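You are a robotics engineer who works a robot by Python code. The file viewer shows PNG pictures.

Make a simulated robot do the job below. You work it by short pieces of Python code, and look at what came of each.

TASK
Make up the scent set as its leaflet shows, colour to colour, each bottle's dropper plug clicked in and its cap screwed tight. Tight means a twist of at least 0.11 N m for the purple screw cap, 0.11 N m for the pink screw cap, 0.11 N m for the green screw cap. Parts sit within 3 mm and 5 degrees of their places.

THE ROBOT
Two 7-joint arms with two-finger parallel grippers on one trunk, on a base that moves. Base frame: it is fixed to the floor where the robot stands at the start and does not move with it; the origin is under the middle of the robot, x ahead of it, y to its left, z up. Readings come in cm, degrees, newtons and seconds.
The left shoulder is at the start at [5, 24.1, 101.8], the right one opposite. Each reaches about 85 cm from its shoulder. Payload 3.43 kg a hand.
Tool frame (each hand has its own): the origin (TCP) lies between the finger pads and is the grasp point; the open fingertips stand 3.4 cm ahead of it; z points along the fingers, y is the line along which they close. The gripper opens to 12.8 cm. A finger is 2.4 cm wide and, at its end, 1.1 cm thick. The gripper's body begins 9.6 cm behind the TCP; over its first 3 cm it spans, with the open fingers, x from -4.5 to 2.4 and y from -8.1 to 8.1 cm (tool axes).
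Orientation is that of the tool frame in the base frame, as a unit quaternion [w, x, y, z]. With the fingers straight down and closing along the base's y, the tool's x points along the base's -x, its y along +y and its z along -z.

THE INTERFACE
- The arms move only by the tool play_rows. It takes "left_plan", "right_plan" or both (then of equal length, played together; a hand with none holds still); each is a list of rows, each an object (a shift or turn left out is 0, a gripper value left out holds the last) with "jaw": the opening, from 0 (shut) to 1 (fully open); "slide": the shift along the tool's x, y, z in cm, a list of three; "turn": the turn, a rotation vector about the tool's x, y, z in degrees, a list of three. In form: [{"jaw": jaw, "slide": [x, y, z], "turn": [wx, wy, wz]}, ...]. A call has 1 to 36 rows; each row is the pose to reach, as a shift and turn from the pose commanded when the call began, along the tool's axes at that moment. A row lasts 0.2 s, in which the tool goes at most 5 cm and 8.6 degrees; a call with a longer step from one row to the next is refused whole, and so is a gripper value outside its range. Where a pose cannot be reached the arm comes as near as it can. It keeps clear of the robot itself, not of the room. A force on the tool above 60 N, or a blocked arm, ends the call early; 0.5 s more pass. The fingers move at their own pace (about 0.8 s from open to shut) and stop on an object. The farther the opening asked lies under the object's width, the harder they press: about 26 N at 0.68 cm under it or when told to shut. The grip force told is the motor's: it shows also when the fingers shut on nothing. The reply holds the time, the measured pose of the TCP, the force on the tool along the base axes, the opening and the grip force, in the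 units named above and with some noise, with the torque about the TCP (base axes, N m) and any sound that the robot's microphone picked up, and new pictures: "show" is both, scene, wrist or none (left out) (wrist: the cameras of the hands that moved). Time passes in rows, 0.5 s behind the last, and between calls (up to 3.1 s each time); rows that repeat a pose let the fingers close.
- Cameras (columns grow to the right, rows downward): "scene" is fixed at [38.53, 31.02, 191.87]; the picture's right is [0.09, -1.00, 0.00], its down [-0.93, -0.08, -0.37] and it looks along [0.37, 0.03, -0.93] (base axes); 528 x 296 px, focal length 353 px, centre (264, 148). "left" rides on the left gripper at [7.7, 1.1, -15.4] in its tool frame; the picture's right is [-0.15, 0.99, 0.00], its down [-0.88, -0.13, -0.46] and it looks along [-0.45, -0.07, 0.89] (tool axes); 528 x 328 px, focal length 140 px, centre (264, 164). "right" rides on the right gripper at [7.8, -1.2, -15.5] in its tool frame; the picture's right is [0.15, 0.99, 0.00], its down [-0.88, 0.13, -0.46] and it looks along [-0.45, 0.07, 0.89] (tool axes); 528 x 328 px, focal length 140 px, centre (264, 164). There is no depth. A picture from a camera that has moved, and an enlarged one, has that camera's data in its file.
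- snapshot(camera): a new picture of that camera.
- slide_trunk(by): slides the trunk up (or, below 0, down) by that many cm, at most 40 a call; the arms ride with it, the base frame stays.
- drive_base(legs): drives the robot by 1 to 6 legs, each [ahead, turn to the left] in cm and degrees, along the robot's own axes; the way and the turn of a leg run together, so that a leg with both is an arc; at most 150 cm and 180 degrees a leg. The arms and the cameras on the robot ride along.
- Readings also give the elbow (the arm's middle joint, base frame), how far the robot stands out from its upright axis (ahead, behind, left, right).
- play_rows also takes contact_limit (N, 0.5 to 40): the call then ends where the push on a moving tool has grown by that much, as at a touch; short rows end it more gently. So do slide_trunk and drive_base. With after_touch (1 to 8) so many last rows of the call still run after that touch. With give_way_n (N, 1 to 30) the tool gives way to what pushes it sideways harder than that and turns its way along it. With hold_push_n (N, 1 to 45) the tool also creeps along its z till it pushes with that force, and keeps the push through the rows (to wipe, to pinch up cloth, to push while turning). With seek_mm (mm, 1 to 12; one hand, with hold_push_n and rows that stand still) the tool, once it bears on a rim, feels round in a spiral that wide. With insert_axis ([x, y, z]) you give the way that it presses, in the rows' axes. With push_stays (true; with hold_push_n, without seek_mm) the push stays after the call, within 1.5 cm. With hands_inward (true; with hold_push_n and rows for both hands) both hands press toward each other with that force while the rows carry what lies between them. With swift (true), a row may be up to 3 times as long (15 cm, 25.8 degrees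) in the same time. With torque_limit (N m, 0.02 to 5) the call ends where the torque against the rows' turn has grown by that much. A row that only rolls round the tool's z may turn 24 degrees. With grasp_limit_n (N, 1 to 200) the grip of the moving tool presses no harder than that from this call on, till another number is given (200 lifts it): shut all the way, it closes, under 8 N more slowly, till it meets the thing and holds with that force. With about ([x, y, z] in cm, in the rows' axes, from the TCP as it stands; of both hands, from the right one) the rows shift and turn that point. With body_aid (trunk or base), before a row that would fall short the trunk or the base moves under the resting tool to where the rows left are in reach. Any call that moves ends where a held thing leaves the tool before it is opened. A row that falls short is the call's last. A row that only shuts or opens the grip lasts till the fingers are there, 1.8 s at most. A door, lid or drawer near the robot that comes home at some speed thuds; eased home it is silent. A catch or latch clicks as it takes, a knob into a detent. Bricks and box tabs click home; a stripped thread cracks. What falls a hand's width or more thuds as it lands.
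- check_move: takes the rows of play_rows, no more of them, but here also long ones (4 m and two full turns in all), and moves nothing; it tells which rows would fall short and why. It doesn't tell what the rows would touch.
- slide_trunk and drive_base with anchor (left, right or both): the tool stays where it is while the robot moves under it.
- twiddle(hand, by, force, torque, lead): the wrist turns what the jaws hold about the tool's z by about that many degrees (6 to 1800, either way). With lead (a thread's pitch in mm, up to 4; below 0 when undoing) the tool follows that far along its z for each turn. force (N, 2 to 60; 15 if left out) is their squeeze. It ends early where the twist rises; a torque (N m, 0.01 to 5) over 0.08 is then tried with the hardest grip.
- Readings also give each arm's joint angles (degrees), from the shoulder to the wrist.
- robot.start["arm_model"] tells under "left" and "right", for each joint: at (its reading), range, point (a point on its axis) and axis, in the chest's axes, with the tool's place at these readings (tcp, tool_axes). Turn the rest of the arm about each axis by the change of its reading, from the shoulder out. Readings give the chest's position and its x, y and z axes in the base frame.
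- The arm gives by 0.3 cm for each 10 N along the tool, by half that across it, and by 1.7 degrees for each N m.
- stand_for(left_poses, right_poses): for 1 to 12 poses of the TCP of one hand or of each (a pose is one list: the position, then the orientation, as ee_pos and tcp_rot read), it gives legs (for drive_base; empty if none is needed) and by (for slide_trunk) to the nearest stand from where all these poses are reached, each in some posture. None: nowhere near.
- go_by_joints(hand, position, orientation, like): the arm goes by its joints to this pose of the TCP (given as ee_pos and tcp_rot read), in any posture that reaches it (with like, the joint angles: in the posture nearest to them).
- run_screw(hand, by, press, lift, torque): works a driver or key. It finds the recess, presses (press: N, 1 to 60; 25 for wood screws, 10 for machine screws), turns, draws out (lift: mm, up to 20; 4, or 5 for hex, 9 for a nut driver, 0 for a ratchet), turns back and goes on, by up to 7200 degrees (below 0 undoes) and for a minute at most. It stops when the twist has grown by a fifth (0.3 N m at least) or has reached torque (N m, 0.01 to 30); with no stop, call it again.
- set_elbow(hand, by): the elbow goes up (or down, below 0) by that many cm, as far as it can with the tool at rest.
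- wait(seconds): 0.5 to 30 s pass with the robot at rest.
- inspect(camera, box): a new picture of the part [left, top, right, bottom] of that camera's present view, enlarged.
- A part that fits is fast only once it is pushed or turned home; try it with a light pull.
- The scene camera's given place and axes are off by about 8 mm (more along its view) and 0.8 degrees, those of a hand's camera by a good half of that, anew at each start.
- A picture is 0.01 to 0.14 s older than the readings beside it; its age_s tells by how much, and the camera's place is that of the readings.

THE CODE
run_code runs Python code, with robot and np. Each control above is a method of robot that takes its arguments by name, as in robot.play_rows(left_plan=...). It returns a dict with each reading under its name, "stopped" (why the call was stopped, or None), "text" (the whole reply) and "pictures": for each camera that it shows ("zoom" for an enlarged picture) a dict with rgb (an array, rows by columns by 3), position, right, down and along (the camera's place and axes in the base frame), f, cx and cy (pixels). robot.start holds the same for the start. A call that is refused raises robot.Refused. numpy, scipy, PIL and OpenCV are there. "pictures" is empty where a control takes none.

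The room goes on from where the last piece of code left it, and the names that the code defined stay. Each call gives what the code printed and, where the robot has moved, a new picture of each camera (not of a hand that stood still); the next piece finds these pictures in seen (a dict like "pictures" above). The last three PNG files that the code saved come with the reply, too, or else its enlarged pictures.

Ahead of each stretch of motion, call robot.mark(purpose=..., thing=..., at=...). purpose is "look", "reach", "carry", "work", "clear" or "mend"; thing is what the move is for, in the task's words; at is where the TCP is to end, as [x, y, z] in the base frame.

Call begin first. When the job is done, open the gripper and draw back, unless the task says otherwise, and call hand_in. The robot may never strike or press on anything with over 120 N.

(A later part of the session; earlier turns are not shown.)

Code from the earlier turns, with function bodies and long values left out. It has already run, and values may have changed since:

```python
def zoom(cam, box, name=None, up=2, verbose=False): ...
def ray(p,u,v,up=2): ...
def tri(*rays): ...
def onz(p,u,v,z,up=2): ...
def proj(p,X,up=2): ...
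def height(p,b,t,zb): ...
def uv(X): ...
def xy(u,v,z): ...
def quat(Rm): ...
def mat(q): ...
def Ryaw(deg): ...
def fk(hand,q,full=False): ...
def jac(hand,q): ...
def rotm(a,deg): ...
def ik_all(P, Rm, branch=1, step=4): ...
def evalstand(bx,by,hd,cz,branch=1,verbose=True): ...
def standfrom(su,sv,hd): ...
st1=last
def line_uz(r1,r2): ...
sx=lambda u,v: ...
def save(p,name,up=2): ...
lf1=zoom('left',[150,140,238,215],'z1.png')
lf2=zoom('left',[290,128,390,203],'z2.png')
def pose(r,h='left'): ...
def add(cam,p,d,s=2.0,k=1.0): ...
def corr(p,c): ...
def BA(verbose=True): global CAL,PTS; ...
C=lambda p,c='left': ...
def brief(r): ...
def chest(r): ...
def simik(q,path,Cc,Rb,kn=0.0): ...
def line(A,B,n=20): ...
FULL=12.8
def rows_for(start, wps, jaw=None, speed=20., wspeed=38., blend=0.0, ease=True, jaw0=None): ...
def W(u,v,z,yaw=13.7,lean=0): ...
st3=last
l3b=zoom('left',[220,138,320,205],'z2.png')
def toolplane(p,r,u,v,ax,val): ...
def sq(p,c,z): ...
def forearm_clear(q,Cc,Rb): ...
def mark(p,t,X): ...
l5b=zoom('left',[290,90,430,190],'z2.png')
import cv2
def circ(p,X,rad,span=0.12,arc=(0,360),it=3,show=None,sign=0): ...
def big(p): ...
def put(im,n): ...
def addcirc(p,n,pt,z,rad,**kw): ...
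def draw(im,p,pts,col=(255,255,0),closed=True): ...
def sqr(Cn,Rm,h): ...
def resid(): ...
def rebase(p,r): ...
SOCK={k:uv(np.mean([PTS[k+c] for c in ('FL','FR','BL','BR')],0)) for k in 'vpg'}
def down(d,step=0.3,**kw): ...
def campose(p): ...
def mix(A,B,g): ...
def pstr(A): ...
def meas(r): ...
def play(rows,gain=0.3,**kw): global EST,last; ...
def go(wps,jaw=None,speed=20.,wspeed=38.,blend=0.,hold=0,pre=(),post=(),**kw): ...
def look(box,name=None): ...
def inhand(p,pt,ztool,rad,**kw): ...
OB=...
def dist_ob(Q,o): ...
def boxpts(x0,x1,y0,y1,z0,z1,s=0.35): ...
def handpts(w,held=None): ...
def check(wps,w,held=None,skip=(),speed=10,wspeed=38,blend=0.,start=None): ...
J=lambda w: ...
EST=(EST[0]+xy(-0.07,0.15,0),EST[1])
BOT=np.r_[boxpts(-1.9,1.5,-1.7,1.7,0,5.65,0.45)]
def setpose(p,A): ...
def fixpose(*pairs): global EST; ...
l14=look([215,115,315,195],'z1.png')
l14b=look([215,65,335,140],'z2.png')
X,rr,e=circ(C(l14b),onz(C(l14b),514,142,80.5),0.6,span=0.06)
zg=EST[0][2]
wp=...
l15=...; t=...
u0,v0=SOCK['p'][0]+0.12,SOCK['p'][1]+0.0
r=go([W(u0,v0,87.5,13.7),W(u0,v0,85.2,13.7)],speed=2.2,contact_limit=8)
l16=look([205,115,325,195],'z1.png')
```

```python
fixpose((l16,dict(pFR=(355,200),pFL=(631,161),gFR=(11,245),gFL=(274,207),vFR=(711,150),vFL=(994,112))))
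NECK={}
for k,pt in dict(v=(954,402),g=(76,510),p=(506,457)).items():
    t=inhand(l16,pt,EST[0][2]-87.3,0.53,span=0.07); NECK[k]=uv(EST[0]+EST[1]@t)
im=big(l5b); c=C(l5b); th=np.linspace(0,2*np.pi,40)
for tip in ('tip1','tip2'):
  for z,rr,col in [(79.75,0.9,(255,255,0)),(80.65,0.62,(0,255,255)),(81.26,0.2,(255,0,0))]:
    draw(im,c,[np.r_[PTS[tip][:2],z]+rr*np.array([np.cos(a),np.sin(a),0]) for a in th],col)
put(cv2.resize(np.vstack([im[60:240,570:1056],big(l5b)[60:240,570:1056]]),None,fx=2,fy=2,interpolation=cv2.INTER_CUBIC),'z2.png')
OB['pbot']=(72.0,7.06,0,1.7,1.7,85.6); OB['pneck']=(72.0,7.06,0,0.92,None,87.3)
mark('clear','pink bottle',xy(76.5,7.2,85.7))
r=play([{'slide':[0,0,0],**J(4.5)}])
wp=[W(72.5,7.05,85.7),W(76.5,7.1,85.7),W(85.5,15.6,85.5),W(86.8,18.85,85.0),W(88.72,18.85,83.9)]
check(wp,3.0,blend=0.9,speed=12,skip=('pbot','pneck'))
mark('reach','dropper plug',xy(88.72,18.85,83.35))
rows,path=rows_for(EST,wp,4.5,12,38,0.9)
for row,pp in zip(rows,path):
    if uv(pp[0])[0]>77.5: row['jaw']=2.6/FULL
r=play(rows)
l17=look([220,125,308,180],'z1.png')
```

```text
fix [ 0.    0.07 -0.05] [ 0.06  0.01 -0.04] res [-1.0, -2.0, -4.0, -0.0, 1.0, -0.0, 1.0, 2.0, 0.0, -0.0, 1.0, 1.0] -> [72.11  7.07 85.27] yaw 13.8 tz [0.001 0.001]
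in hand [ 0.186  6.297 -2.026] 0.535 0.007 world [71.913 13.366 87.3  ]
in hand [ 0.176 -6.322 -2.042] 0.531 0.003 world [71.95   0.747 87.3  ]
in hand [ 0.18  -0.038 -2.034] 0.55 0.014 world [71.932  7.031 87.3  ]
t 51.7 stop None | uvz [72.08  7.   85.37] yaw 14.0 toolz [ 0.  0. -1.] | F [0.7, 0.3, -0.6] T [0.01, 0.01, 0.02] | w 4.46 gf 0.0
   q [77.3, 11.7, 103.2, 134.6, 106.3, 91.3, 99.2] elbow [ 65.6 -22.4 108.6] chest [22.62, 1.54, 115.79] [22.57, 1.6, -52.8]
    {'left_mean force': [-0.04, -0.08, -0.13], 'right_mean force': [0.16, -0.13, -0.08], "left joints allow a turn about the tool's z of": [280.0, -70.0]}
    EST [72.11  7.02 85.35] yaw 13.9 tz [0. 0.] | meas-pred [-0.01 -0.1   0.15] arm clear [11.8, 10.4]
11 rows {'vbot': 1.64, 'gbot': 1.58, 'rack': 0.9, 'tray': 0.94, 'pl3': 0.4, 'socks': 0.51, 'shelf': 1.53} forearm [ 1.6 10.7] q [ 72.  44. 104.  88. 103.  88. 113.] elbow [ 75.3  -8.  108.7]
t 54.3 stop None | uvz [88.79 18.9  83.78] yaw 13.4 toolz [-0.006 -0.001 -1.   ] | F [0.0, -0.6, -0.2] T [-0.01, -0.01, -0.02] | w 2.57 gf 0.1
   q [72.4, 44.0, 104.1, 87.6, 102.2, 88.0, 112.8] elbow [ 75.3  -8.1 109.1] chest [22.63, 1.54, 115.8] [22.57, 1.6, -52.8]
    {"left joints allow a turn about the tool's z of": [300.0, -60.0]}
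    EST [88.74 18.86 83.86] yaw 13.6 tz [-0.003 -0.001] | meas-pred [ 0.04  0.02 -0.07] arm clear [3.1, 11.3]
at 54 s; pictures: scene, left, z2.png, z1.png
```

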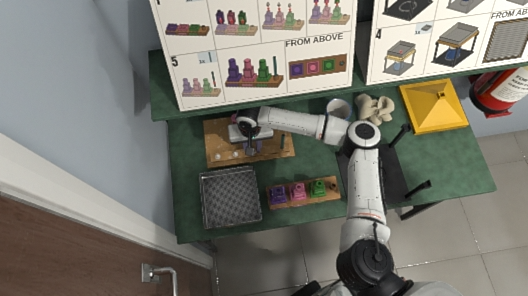

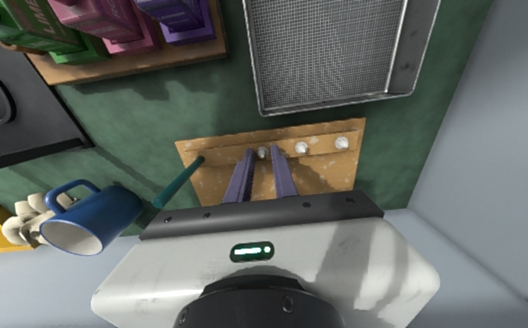

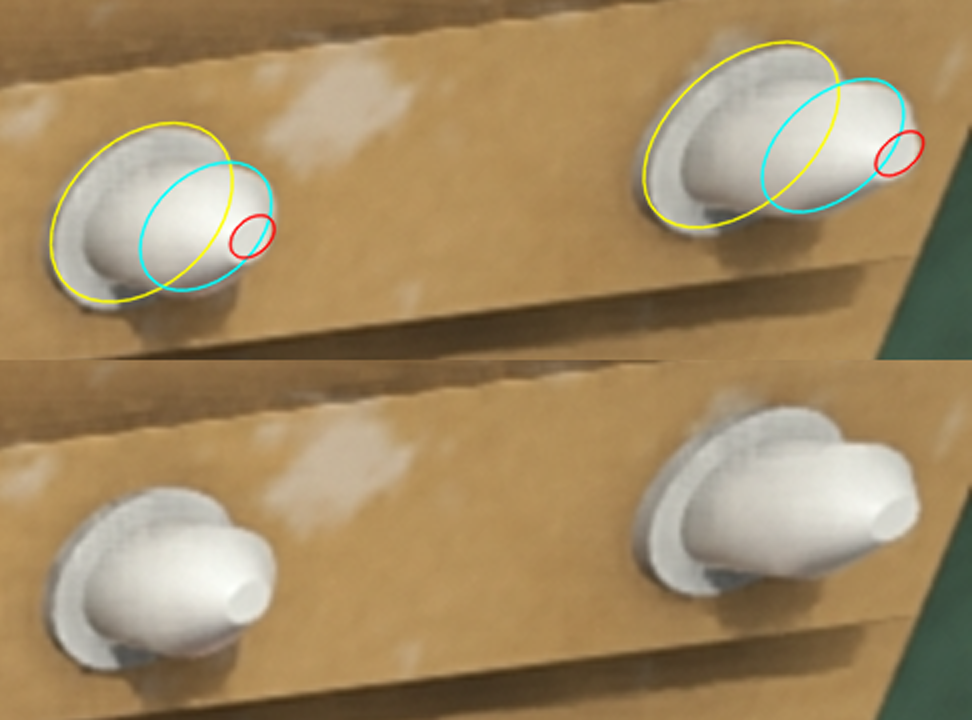

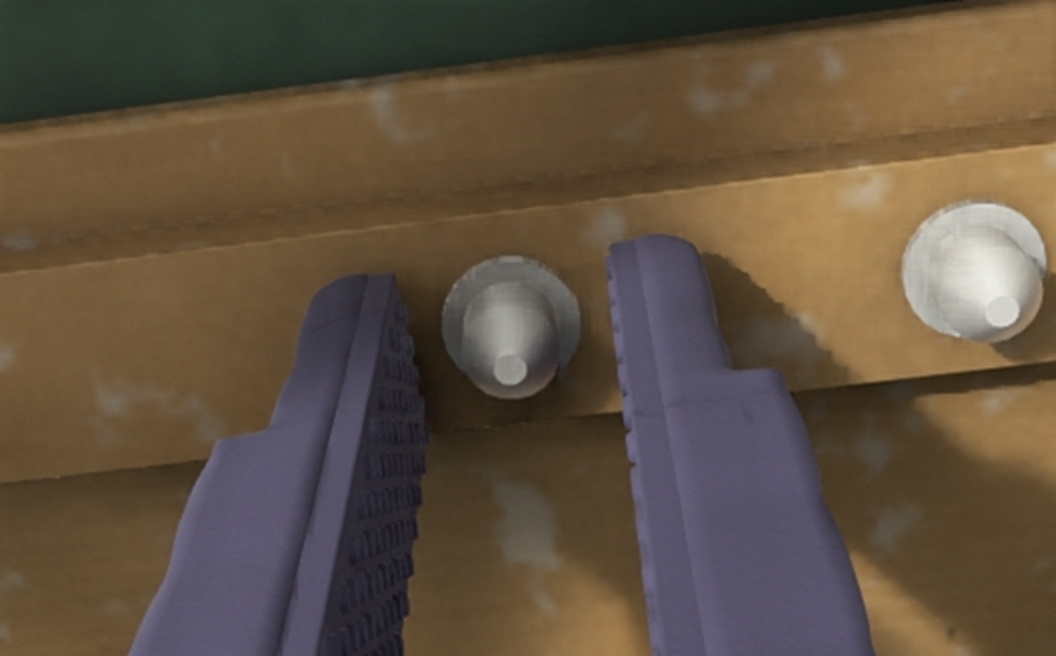

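```python
fixpose((l17,dict(tip3=(510,369),tip2=(1002,311))))
d=EST[1].T@(np.r_[PTS['tip3'][:2],83.0]-EST[0]); print(d)
rows=[{'slide':[float(d[0]),float(d[1]),0.15*(i+1)],**J(2.2)} for i in range(7)]
r=play(rows,contact_limit=2.5)
l18=look([220,125,308,180],'z1.png')
```

```text
fix [0.01 0.03 0.01] [0. 0. 0.] res [-0.0, 0.0, 0.0, -0.0] -> [88.75 18.9  83.87] yaw 13.6 tz [-0.003 -0.001]
[ 0.029 -0.044  0.872]
t 55.8 stop stopped in row 5 (left hand): the force on the tool changed by as much as was asked; the commanded pose now lies on the row's line, as far along as the tool got | uvz [88.66 18.85 83.32] yaw 13.6 toolz [ 0.002 -0.    -1.   ] | F [0.0, -0.1, 1.5] T [0.0, 0.01, 0.03] | w 2.16 gf 0.1
   q [72.3, 43.7, 105.0, 88.2, 102.7, 87.1, 112.4] elbow [ 75.1  -7.9 108.9] chest [22.62, 1.54, 115.8] [22.57, 1.6, -52.8]
    {"left joints allow a turn about the tool's z of": [300.0, -60.0], 'stopped in row 5 (left hand)': "the force on the tool changed by as much as was asked; the commanded pose now lies on the row's line, as far along as the tool got"}
    EST [88.67 18.86 83.37] yaw 13.5 tz [-0.001 -0.001] | meas-pred [-0.1   0.01  0.  ] arm clear [3.6, 11.2]
at 56 s; pictures: scene, left, z1.png
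```

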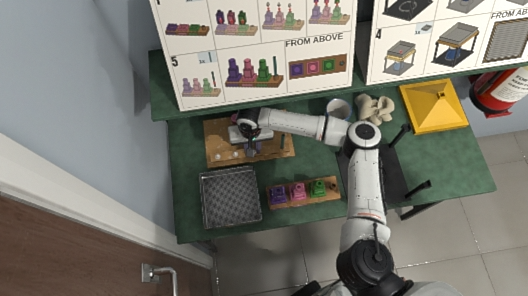

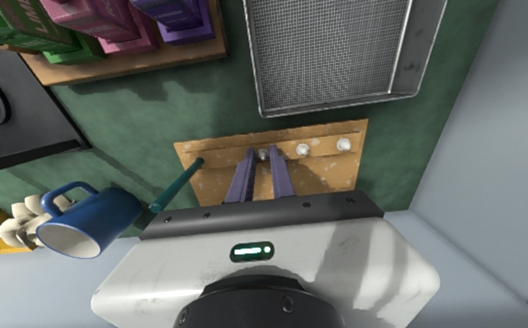

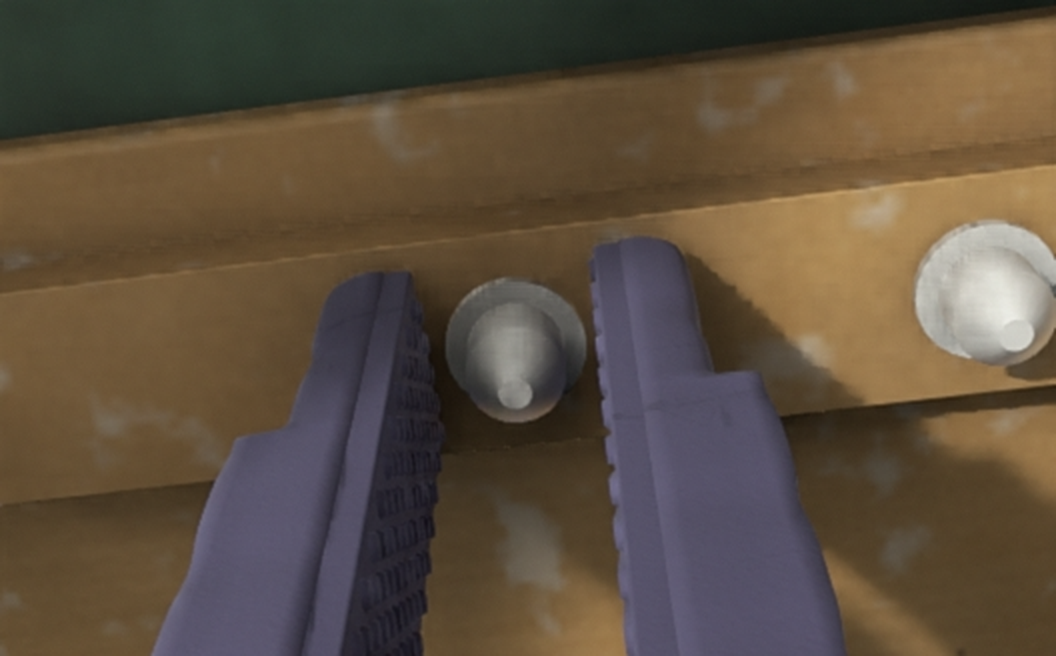

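```python
fixpose((l18,dict(tip3=(515,394),tip2=(1017,335))))
def tp(p,A,u,v,ax,val):
    P,Rm=A; o,d=ray(C(p),u,v); o=Rm.T@(o-P); d=Rm.T@d; return o+d*(val-o[ax])/d[ax]
for w,a,b in [(12.79,(lf1,pose(st1),752,110),(lf2,pose(st1),224,113)),(5.99,(l3b,pose(st3),249,113),(l3b,pose(st3),648,59)),(2.57,(l17,l17['tcp'],395,275),(l17,l17['tcp'],610,245)),(2.16,(l18,l18['tcp'],411,273),(l18,l18['tcp'],594,247))]:
    A_,B_=tp(*a,2,3.4),tp(*b,2,3.4); print(w,A_,B_,B_[1]-A_[1]-w)
d=EST[1].T@(np.r_[PTS['tip3'][:2],83.0]-EST[0]); print(d)
s=[float(d[0])+0.07,float(d[1]),-0.28]
r=play([{'slide':s},{'slide':s,'jaw':0.0}])
l19=look([220,125,308,180],'z1.png')
```

```text
fix [-0.03 -0.01 -0.  ] [0. 0. 0.] res [-0.0, -0.0, 0.0, -0.0] -> [88.63 18.85 83.37] yaw 13.5 tz [-0.001 -0.001]
12.79 [ 1.146 -6.434  3.4  ] [1.185 6.386 3.4  ] 0.02986258993083979
5.99 [ 1.165 -3.053  3.4  ] [1.179 3.047 3.4  ] 0.1102148729811212
2.57 [ 1.161 -1.333  3.4  ] [1.179 1.367 3.4  ] 0.13017134702585187
2.16 [ 1.159 -1.131  3.4  ] [1.181 1.168 3.4  ] 0.13916751970789676
[-0.088  0.005  0.367]
t 56.6 stop None | uvz [88.62 18.92 83.72] yaw 13.6 toolz [ 0.002 -0.    -1.   ] | F [-0.9, -0.3, -0.2] T [-0.04, -0.01, -0.03] | w 1.11 gf 25.6
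   q [72.5, 43.7, 104.5, 88.2, 102.6, 87.4, 112.5] elbow [ 75.4  -8.2 109.1] chest [22.62, 1.54, 115.8] [22.57, 1.6, -52.8]
    {"left joints allow a turn about the tool's z of": [300.0, -60.0]}
    EST [88.66 18.85 83.67] yaw 13.5 tz [ 0.001 -0.001] | meas-pred [0.01 0.   0.05] arm clear [3.3, 11.2]
at 57 s; pictures: scene, left, z1.png
```

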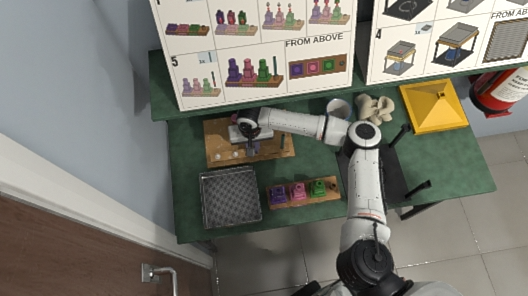

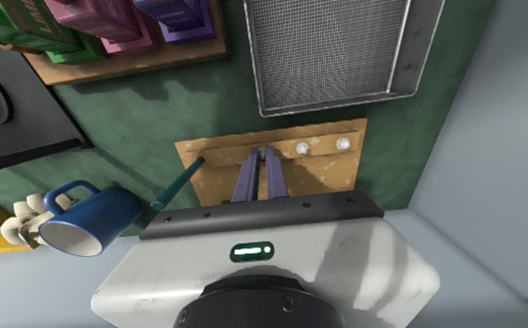

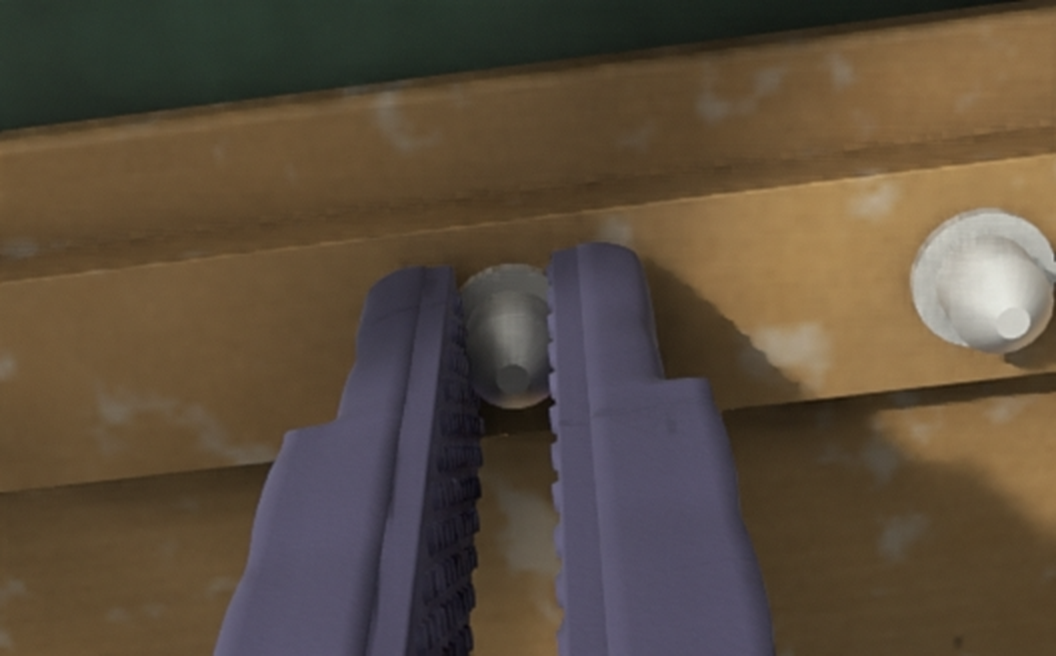

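```python
def handpts(w,held=None):
    h=w/2; f=np.r_[boxpts(-1.2,1.2,h,h+1.1,-0.7,3.75),boxpts(-1.2,1.2,h,h+1.65,-9.6,-0.7,0.6)]
    pts=[f,f*[1,-1,1],boxpts(-4.5,2.4,-7,7,-10.5,-9.4,1.0),boxpts(6,10,-0.8,3,-15,-13.6,1)]
    if held is not None: pts.append(held)
    return np.concatenate(pts)
fixpose((l19,dict(tip2=(1013,322))))
ZT=EST[0][2]-81.25; tip=tp(l19,EST,512,378,2,ZT); print('tip in hand',tip)
PLUG=boxpts(-0.6,0.6,-0.6,0.6,3.8,5.35)
del OB['pl3']
wp=[W(88.68,18.85,85.55),W(86,16.3,85.5),W(80.3,14.5,85.5),W(75,13.5,93.5),W(NECK['v'][0]+tip[0],NECK['v'][1]-tip[1],93.3)]
check(wp,1.1,PLUG,blend=0.5,speed=12)
mark('carry','dropper plug',xy(*NECK['v'][:2],91.4))
r=go(wp,speed=12,blend=0.5)
l20=look([205,120,325,195],'z1.png'); l20z=look([220,125,308,180]); s20=zoom('scene',[260,165,348,214],'z2.png')
```

```text
fix [ 0.01 -0.03 -0.  ] [-0. -0. -0.] res [-0.0, 0.0] -> [88.66 18.82 83.67] yaw 13.5 tz [ 0.001 -0.001]
tip in hand [ 0.    -0.018  2.42 ]
11 rows {'vbot': 1.98, 'vneck': 0.65, 'rack': -1.02, 'tray': 1.51, 'shelf': 1.58} forearm [ 1.5 11.7] q [ 79.  28.  88. 132.  92. 102.  86.] elbow [ 71.8 -16.1 110.9]
t 59.3 stop None | uvz [71.78 13.22 93.34] yaw 13.9 toolz [-0.002  0.002 -1.   ] | F [-0.1, 0.1, -0.4] T [0.01, -0.03, 0.02] | w 1.11 gf 25.8
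   q [83.9, 27.8, 87.6, 132.7, 90.4, 97.5, 86.4] elbow [ 72.  -16.6 113.3] chest [22.65, 1.41, 115.72] [22.57, 1.6, -52.8]
    {"left joints allow a turn about the tool's z of": [260.0, -80.0]}
    EST [71.84 13.3  93.31] yaw 13.8 tz [-0.001  0.001] | meas-pred [-0.13 -0.15  0.02] arm clear [10.4, 15.5]
at 59 s; pictures: scene, left, z1.png, z2.png
```

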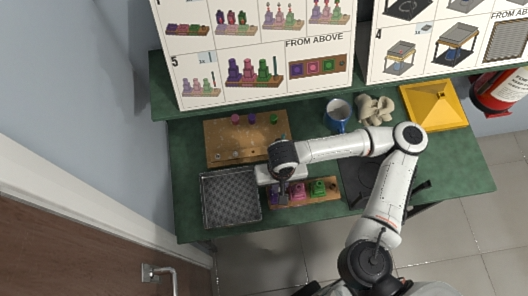

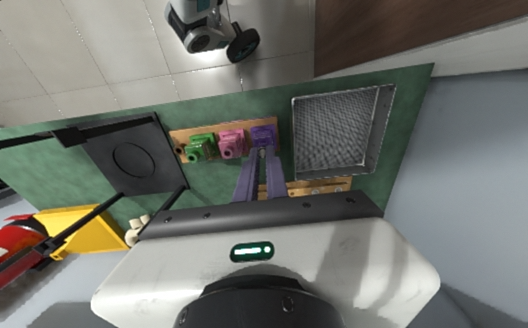

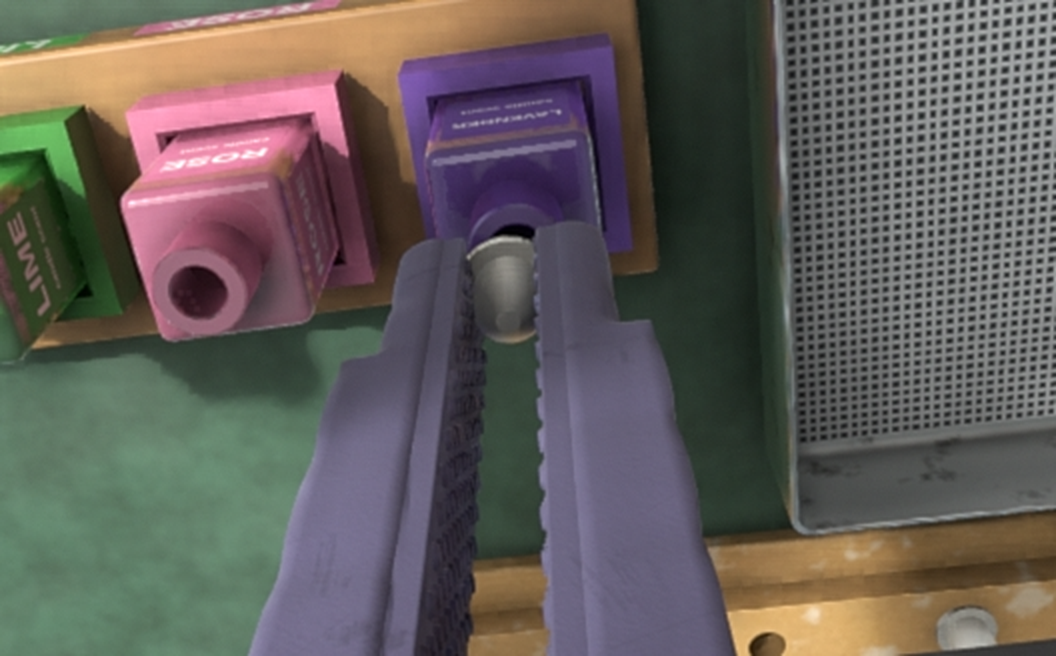

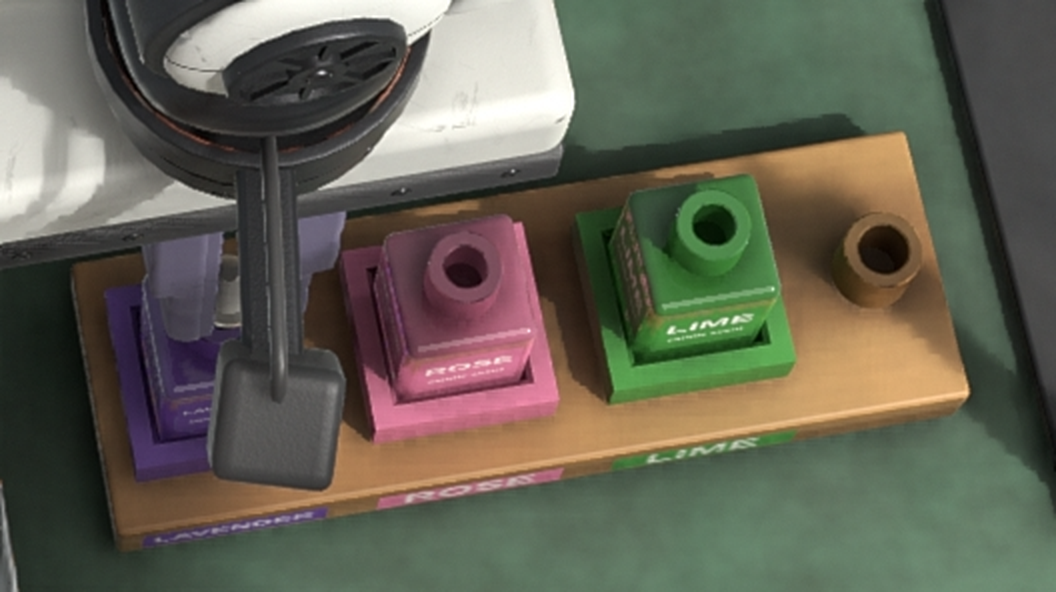

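```python
for k in 'vpg': PTS['N'+k]=xy(*NECK[k])
fixpose((l20,dict(pFR=(125,116),pFL=(332,85),vFR=(398,75),vFL=(612,46),vBL=(632,250),pBL=(369,282),Np=(198,293))))
X,rr,e=circ(C(l20z if False else l20),PTS['Nv'],0.92,span=0.06,arc=(110,250)); print(uv(X),rr,e)
save(l20z,'z2.png')
u0,v0=NECK['v'][0]+tip[0],NECK['v'][1]-tip[1]
r=go([W(u0,v0,93.1),W(u0,v0,91.2)],speed=1.3,contact_limit=3)
l21=look([205,120,325,195],'z1.png')
```

```text
fix [-0.03  0.    0.  ] [ 0.06 -0.   -0.12] res [0.0, -2.0, 2.0, -0.0, -0.0, 1.0, -0.0, 0.0, -1.0, 0.0, 6.0, 1.0, -4.0, -0.0] -> [71.81 13.31 93.31] yaw 13.7 tz [-0.     0.002]
[71.934 13.414 87.3  ] 0.9385723965068737 0.004323063678341055
t 62.0 stop stopped in row 10 (left hand): the force on the tool changed by as much as was asked; the commanded pose now lies on the row's line, as far along as the tool got | uvz [72.06 13.4  91.3 ] yaw 14.0 toolz [-0.002  0.002 -1.   ] | F [0.1, 1.0, -1.1] T [-0.01, 0.0, 0.03] | w 1.11 gf 26.2
   q [83.2, 27.7, 92.2, 132.0, 93.8, 94.7, 87.1] elbow [ 71.8 -16.6 112.5] chest [22.65, 1.4, 115.71] [22.57, 1.6, -52.8]
    {"left joints allow a turn about the tool's z of": [260.0, -80.0], 'heard': 'snap', 'stopped in row 10 (left hand)': "the force on the tool changed by as much as was asked; the commanded pose now lies on the row's line, as far along as the tool got"}
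    EST [71.97 13.41 91.34] yaw 13.9 tz [-0.001  0.001] | meas-pred [0.1  0.05 0.  ] arm clear [10.4, 14.8]
at 62 s; pictures: scene, left, z2.png, z1.png
```

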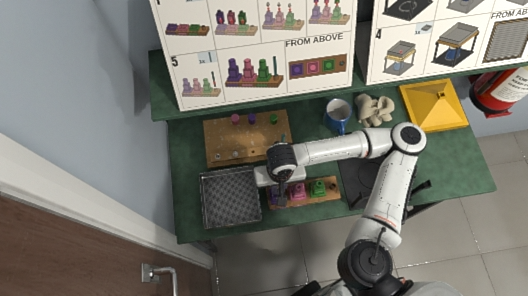

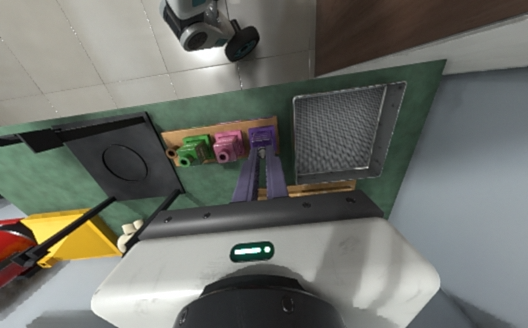

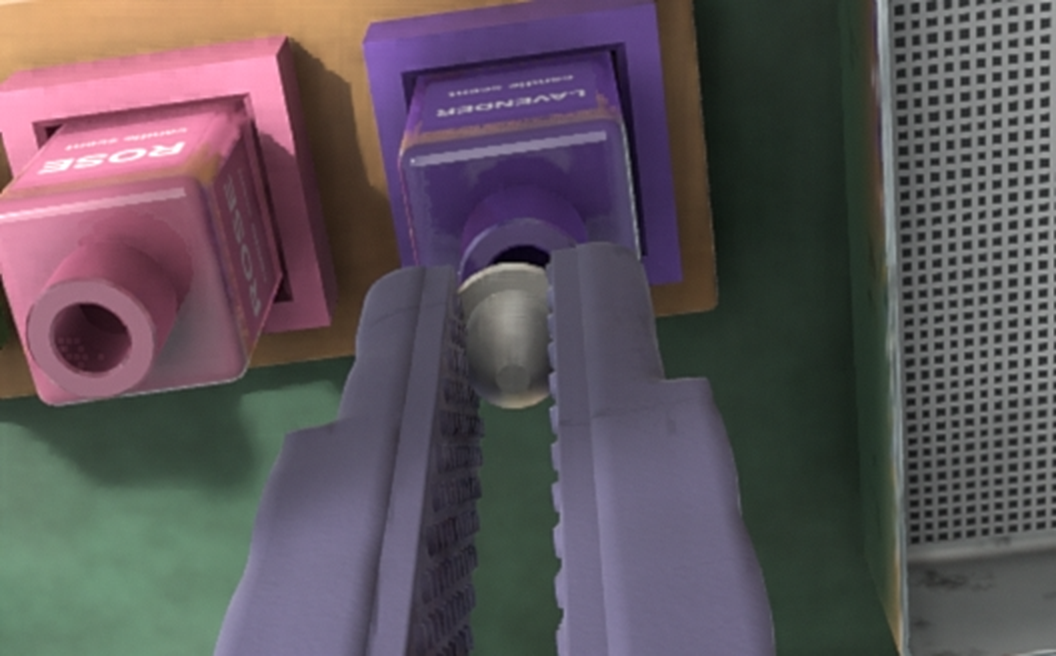

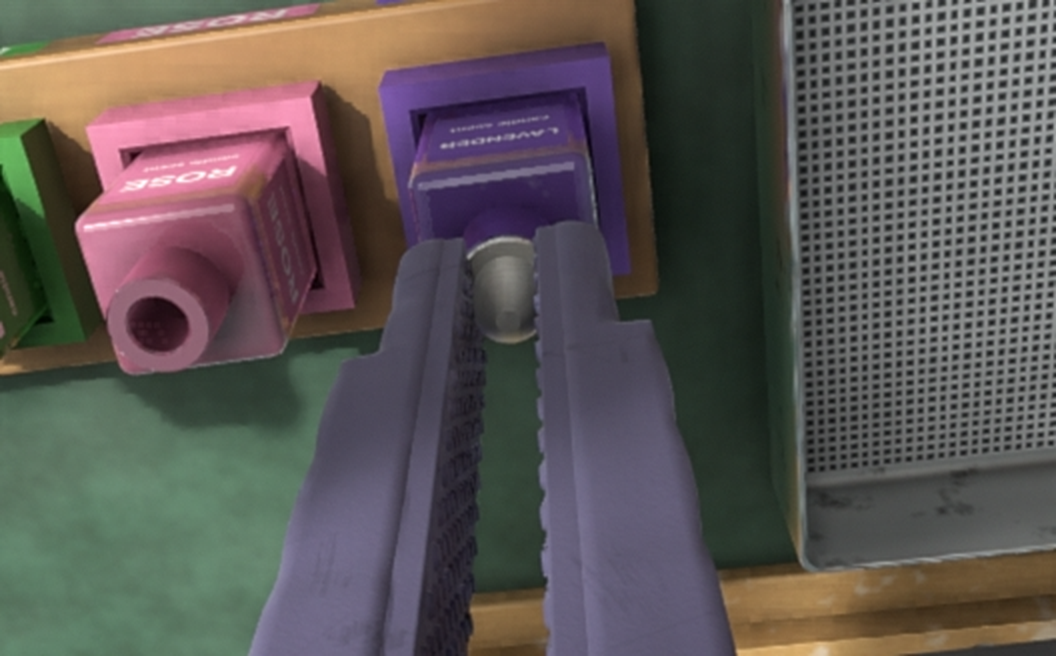

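```python
mark('work','dropper plug',xy(*NECK['v'][:2],91.3))
r=down(0.6,0.2,contact_limit=9)
l22=look([220,125,308,180],'z1.png')
r=play([{'slide':[0,0,-0.3]},{'slide':[0,0,-0.6]},{'slide':[0,0,-0.6]}])
l23=look([220,125,308,180],'z2.png')
```

```text
t 63.2 stop stopped in row 3 (left hand): the force on the tool changed by as much as was asked; the commanded pose now lies on the row's line, as far along as the tool got | uvz [72.06 13.42 91.27] yaw 14.0 toolz [-0.002  0.002 -1.   ] | F [-0.2, -0.6, 1.6] T [0.02, -0.03, 0.0] | w 1.11 gf 26.2
   q [83.3, 27.7, 92.3, 132.0, 93.9, 94.5, 87.0] elbow [ 71.8 -16.6 112.6] chest [22.63, 1.4, 115.7] [22.57, 1.6, -52.8]
    {"left joints allow a turn about the tool's z of": [260.0, -80.0], 'stopped in row 3 (left hand)': "the force on the tool changed by as much as was asked; the commanded pose now lies on the row's line, as far along as the tool got"}
    EST [71.99 13.43 91.3 ] yaw 13.9 tz [-0.001  0.001] | meas-pred [0.04 0.04 0.  ] arm clear [10.4, 14.8]
t 63.9 stop None | uvz [72.04 13.45 91.74] yaw 13.9 toolz [-0.002  0.002 -1.   ] | F [-1.1, -0.9, -0.4] T [-0.03, 0.01, 0.03] | w 1.11 gf 25.8
   q [83.5, 27.8, 91.2, 131.9, 93.0, 95.1, 87.1] elbow [ 72.1 -16.6 113. ] chest [22.64, 1.4, 115.71] [22.57, 1.6, -52.8]
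    {"left joints allow a turn about the tool's z of": [260.0, -80.0]}
    EST [72.03 13.43 91.82] yaw 13.9 tz [-0.001  0.001] | meas-pred [ 0.08  0.   -0.16] arm clear [10.4, 15.0]
at 64 s; pictures: scene, left, z1.png, z2.png
```

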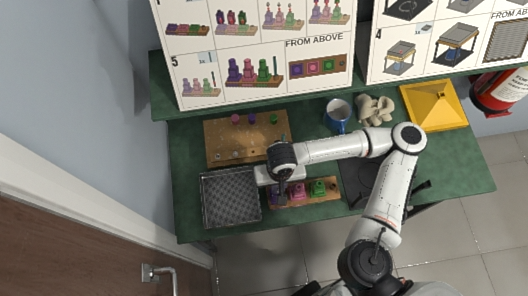

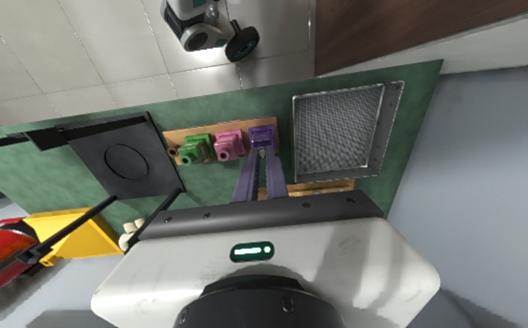

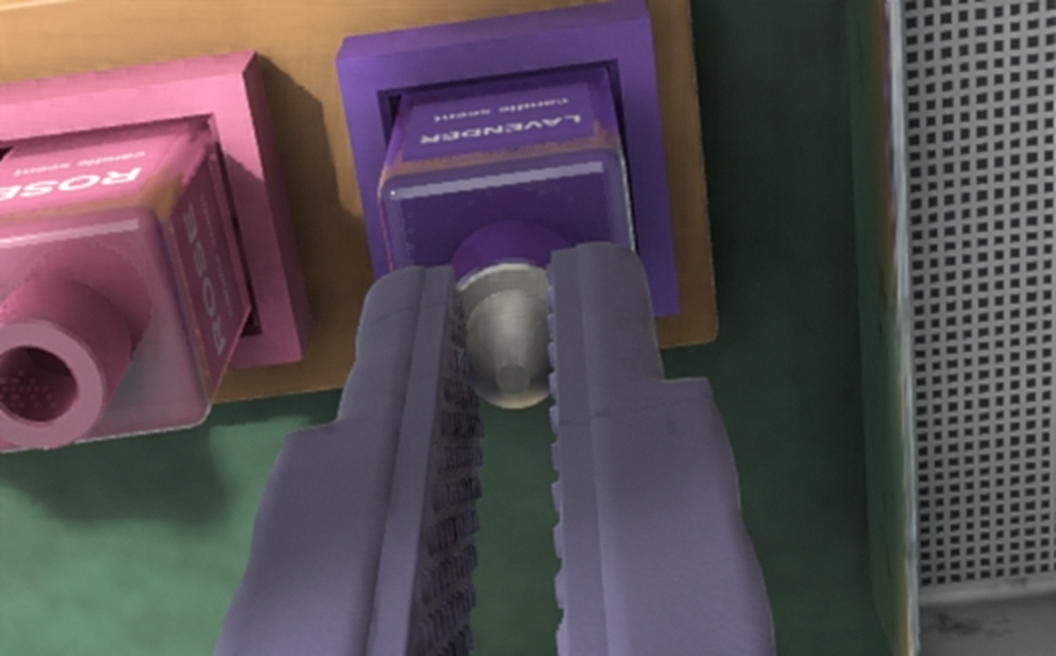

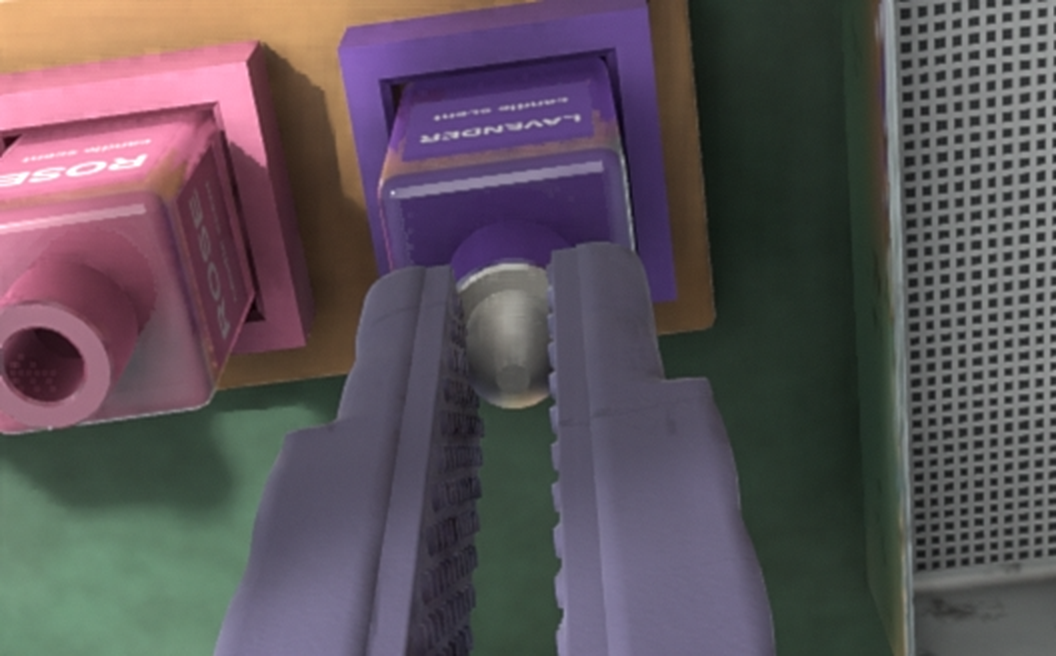

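```python
r=play([{'slide':[0,0,0.3]},{'slide':[0,0,0.55]},{'slide':[0,0,0.55],**J(2.5)}])
mark('reach','dropper plug',xy(88.79,24.84,83.65))
OB['vneck']=(72.0,13.44,0,0.65,None,89.0)
wp=[W(72.6,13.44,91.8),W(76,14,91.5),W(80.3,15,85.6),W(85.8,16.0,85.5),W(86.2,24.84,85.1),W(88.74,24.84,84.1)]
check(wp,2.5,blend=0.9,speed=12)
r=go(wp,jaw=2.4,speed=12,blend=0.9)
l24=look([215,122,315,184],'z1.png')
```

```text
t 65.0 stop None | uvz [72.12 13.44 91.32] yaw 14.0 toolz [-0.004  0.    -1.   ] | F [0.1, -0.3, 0.1] T [0.0, -0.01, -0.02] | w 2.51 gf 0.0
   q [83.4, 27.7, 92.3, 131.9, 93.8, 94.5, 87.2] elbow [ 71.6 -16.3 112.7] chest [22.64, 1.4, 115.72] [22.57, 1.6, -52.8]
    {"left joints allow a turn about the tool's z of": [260.0, -80.0]}
    EST [72.05 13.45 91.25] yaw 14.0 tz [-0.002  0.001] | meas-pred [ 0.03  0.04 -0.03] arm clear [10.4, 14.9]
13 rows {'vbot': 1.96, 'vneck': 0.5, 'rack': 0.75, 'tray': 0.58, 'pl2': 0.34, 'shelf': 1.53} forearm [ 1.6 12.9] q [ 75.  55. 107.  80.  98.  84. 110.] elbow [ 76.9  -2.6 110.9]
t 68.1 stop None | uvz [88.84 24.63 84.17] yaw 13.6 toolz [ 0.002 -0.002 -1.   ] | F [-1.5, -1.4, 0.3] T [-0.02, -0.03, -0.02] | w 2.51 gf 0.0
   q [75.8, 54.7, 106.8, 80.5, 97.3, 83.7, 109.4] elbow [ 77.   -2.7 111.2] chest [22.68, 1.51, 115.9] [22.57, 1.6, -52.8]
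    {"left joints allow a turn about the tool's z of": [300.0, -60.0]}
    EST [88.79 24.71 84.14] yaw 13.6 tz [ 0.001 -0.001] | meas-pred [ 0.09 -0.23  0.08] arm clear [2.3, 14.1]
at 68 s; pictures: scene, left, z1.png
```

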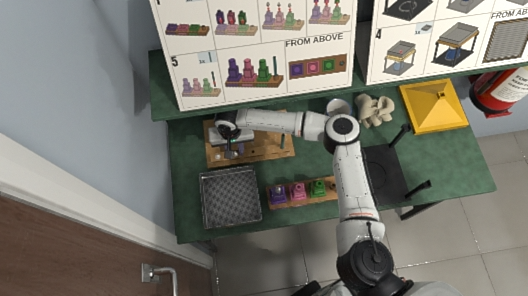

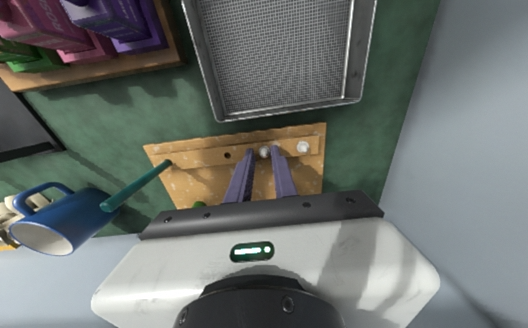

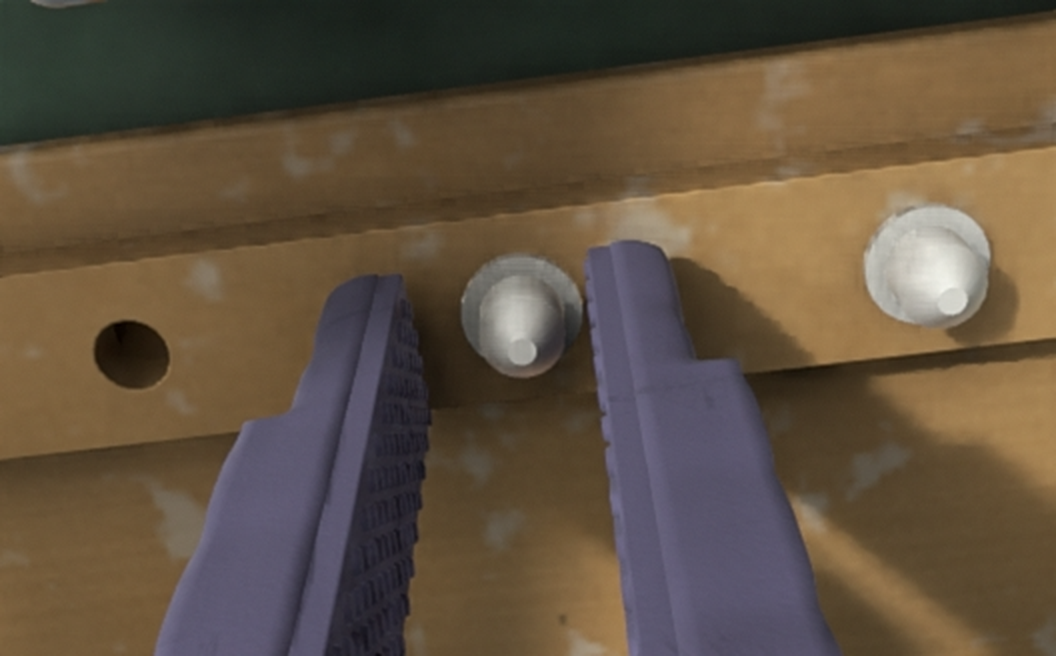

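```python
PTS['hole3']=np.r_[PTS['tip3'][:2],79.58]; PTS['hole2']=np.r_[PTS['tip2'][:2],79.58]
fixpose((l24,dict(tip2=(523,351),tip1=(952,301),hole3=(132,354))))
tt=uv(PTS['tip2'])
r=go([W(tt[0]-0.05,tt[1],83.62)],speed=4,post=[{'jaw':0.0}])
l25=look([220,125,308,180],'z1.png')
```

```text
fix [ 0.01 -0.1  -0.01] [ 0.02  0.   -0.02] res [-1.0, -0.0, 0.0, 0.0, 1.0, -0.0] -> [88.8  24.62 84.13] yaw 13.6 tz [ 0.001 -0.001]
t 69.5 stop None | uvz [88.92 24.92 83.56] yaw 13.4 toolz [ 0.004 -0.002 -1.   ] | F [0.0, -0.6, -0.2] T [-0.04, -0.01, 0.0] | w 1.09 gf 26.2
   q [75.4, 55.3, 107.9, 79.9, 97.3, 82.9, 109.2] elbow [ 76.9  -2.3 111.1] chest [22.68, 1.51, 115.89] [22.57, 1.6, -52.8]
    {"left joints allow a turn about the tool's z of": [300.0, -60.0]}
    EST [88.78 24.87 83.61] yaw 13.6 tz [ 0.002 -0.001] | meas-pred [ 0.07  0.03 -0.02] arm clear [2.6, 14.2]
at 70 s; pictures: scene, left, z1.png
```

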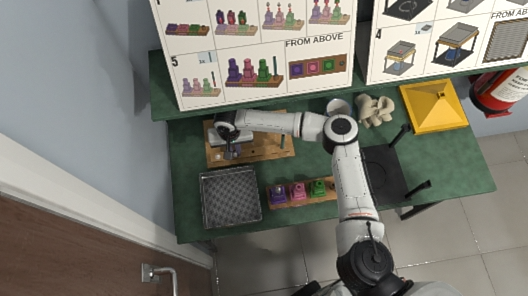

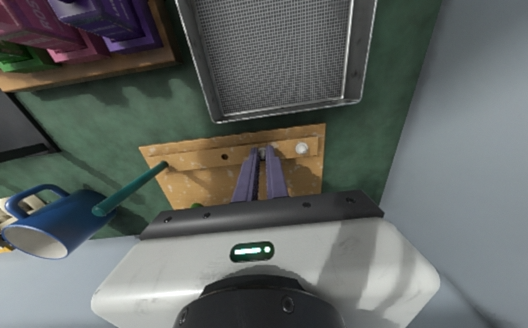

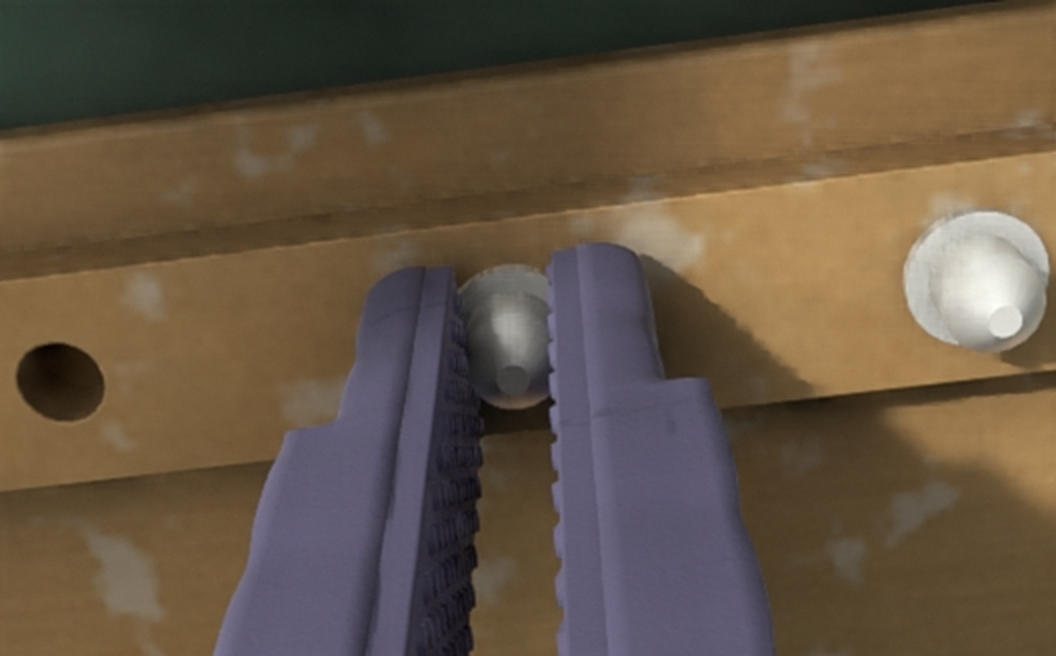

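```python
fixpose((l25,dict(tip1=(1006,321),hole3=(60,381))))
tip=tp(l25,EST,512,379,2,EST[0][2]-81.25); print(tip)
del OB['pl2']
wp=[W(88.8,24.87,85.4),W(86.2,22,85.3),W(85.6,15.8,85.3),W(80.3,11,85.4),W(75,7.05,93.4),W(NECK['p'][0]+tip[0],NECK['p'][1]-tip[1],93.1)]
check(wp,1.1,PLUG,blend=0.5,speed=13)
mark('carry','dropper plug',xy(*NECK['p'][:2],91.3))
r=go(wp,speed=13,blend=0.5)
l26=look([205,120,325,195],'z1.png')
```

```text
fix [ 0.06  0.05 -0.04] [ 0.02  0.   -0.03] res [-0.0, 0.0, 1.0, -0.0] -> [88.83 24.92 83.57] yaw 13.5 tz [ 0.002 -0.001]
[ 0.033 -0.012  2.315]
14 rows {'pbot': 1.94, 'pneck': 0.45, 'rack': -1.11, 'tray': 0.89, 'shelf': 1.73} forearm [ 1.6 13.2] q [ 88.  13.  88. 137.  89.  93.  96.] elbow [ 66.6 -22.5 115. ]
t 72.8 stop None | uvz [71.86  6.93 93.21] yaw 14.0 toolz [ 0.     0.002 -1.   ] | F [-0.3, -0.6, 0.6] T [-0.01, 0.01, 0.03] | w 1.09 gf 26.0
   q [87.3, 13.2, 87.0, 136.9, 89.1, 94.3, 96.6] elbow [ 66.8 -22.6 114.6] chest [22.55, 1.43, 115.88] [22.57, 1.6, -52.8]
    {"left joints allow a turn about the tool's z of": [270.0, -70.0]}
    EST [71.92  6.99 93.17] yaw 13.8 tz [-0.     0.001] | meas-pred [-0.08 -0.1   0.13] arm clear [11.3, 15.8]
at 73 s; pictures: scene, left, z1.png
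```

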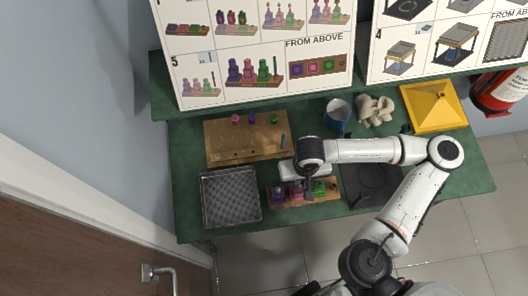

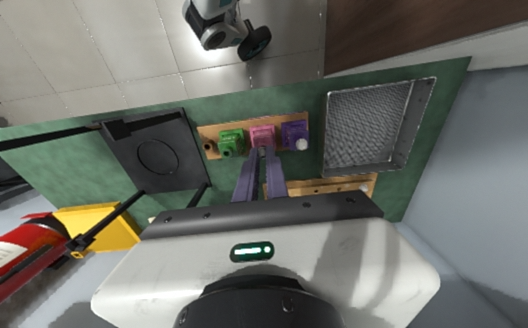

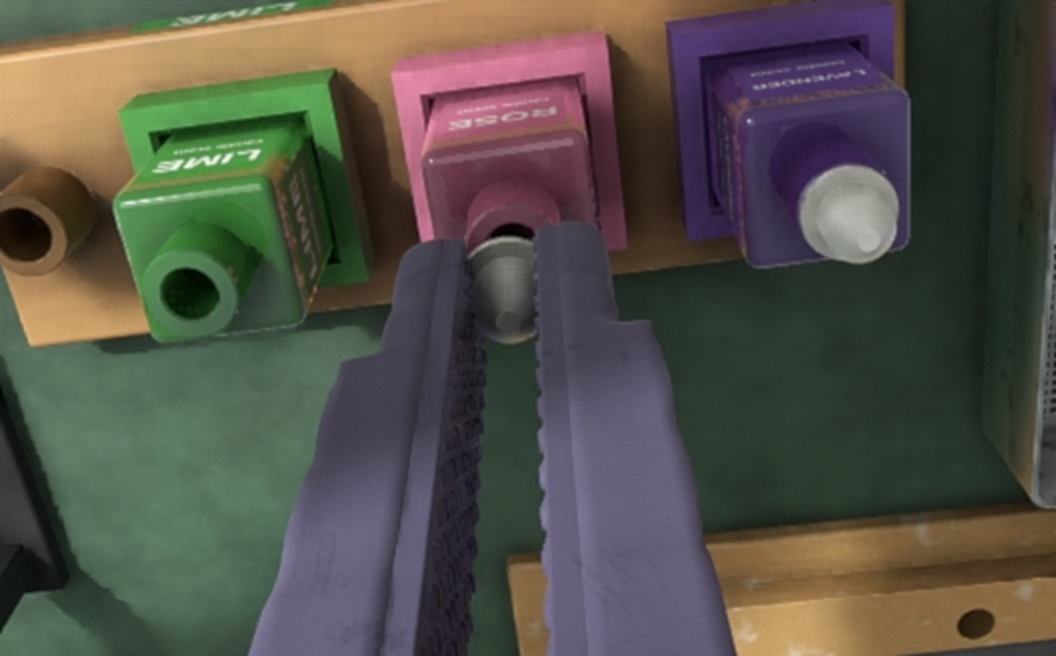

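```python
fixpose((l26,dict(gFR=(118,113),gFL=(326,82),pFR=(391,73),pFL=(608,43),pBL=(627,248),vFR=(672,35),vFL=(895,6),vBR=(688,241),Ng=(190,294))))
X,rr,e=circ(C(l26),PTS['Np'],0.93,span=0.06,arc=(110,250)); print(uv(X),rr,e)
u0,v0=NECK['p'][0]+tip[0],NECK['p'][1]-tip[1]
mark('work','dropper plug',xy(u0,v0,91.25))
r=go([W(u0,v0,92.95),W(u0,v0,90.8)],speed=1.5,contact_limit=9)
l27=look([220,125,308,180],'z1.png')
if 'heard' in r:
    r=play([{'slide':[0,0,-0.3]},{'slide':[0,0,-0.55]}])
    l28=look([220,125,308,180],'z2.png')
```

```text
fix [-0.03  0.06 -0.02] [ 0.03 -0.02 -0.  ] res [-0.0, -1.0, 1.0, 1.0, -1.0, 1.0, -2.0, 1.0, 1.0, 1.0, 1.0, -0.0, -0.0, -1.0, -0.0, 1.0, 0.0, -2.0] -> [71.88  7.05 93.15] yaw 13.8 tz [0.    0.001]
[71.995  7.056 87.3  ] 0.953035886162481 0.011150933984744926
t 75.2 stop stopped in row 9 (left hand): the force on the tool changed by as much as was asked; the commanded pose now lies on the row's line, as far along as the tool got | uvz [71.97  7.07 91.17] yaw 14.0 toolz [ 0.     0.002 -1.   ] | F [-0.2, 0.2, 1.1] T [0.02, -0.02, 0.02] | w 1.09 gf 25.4
   q [86.1, 13.1, 91.5, 136.6, 93.1, 92.3, 96.9] elbow [ 66.7 -22.5 113.5] chest [22.53, 1.43, 115.87] [22.57, 1.6, -52.8]
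    {"left joints allow a turn about the tool's z of": [270.0, -70.0], 'heard': 'snap', 'stopped in row 9 (left hand)': "the force on the tool changed by as much as was asked; the commanded pose now lies on the row's line, as far along as the tool got"}
    EST [71.96  7.08 91.19] yaw 13.8 tz [-0.001  0.001] | meas-pred [-0.01  0.06  0.  ] arm clear [11.2, 15.0]
t 75.8 stop None | uvz [71.97  7.09 91.67] yaw 14.0 toolz [ 0.     0.002 -1.   ] | F [0.4, -0.2, -0.1] T [0.01, -0.03, 0.01] | w 1.09 gf 25.7
   q [86.5, 13.1, 90.4, 136.6, 92.0, 92.8, 96.9] elbow [ 66.4 -22.7 113.9] chest [22.55, 1.43, 115.88] [22.57, 1.6, -52.8]
    {"left joints allow a turn about the tool's z of": [270.0, -70.0]}
    EST [71.97  7.07 91.74] yaw 13.9 tz [-0.001  0.001] | meas-pred [ 0.02 -0.01  0.  ] arm clear [11.1, 15.3]
at 76 s; pictures: scene, left, z1.png, z2.png
```

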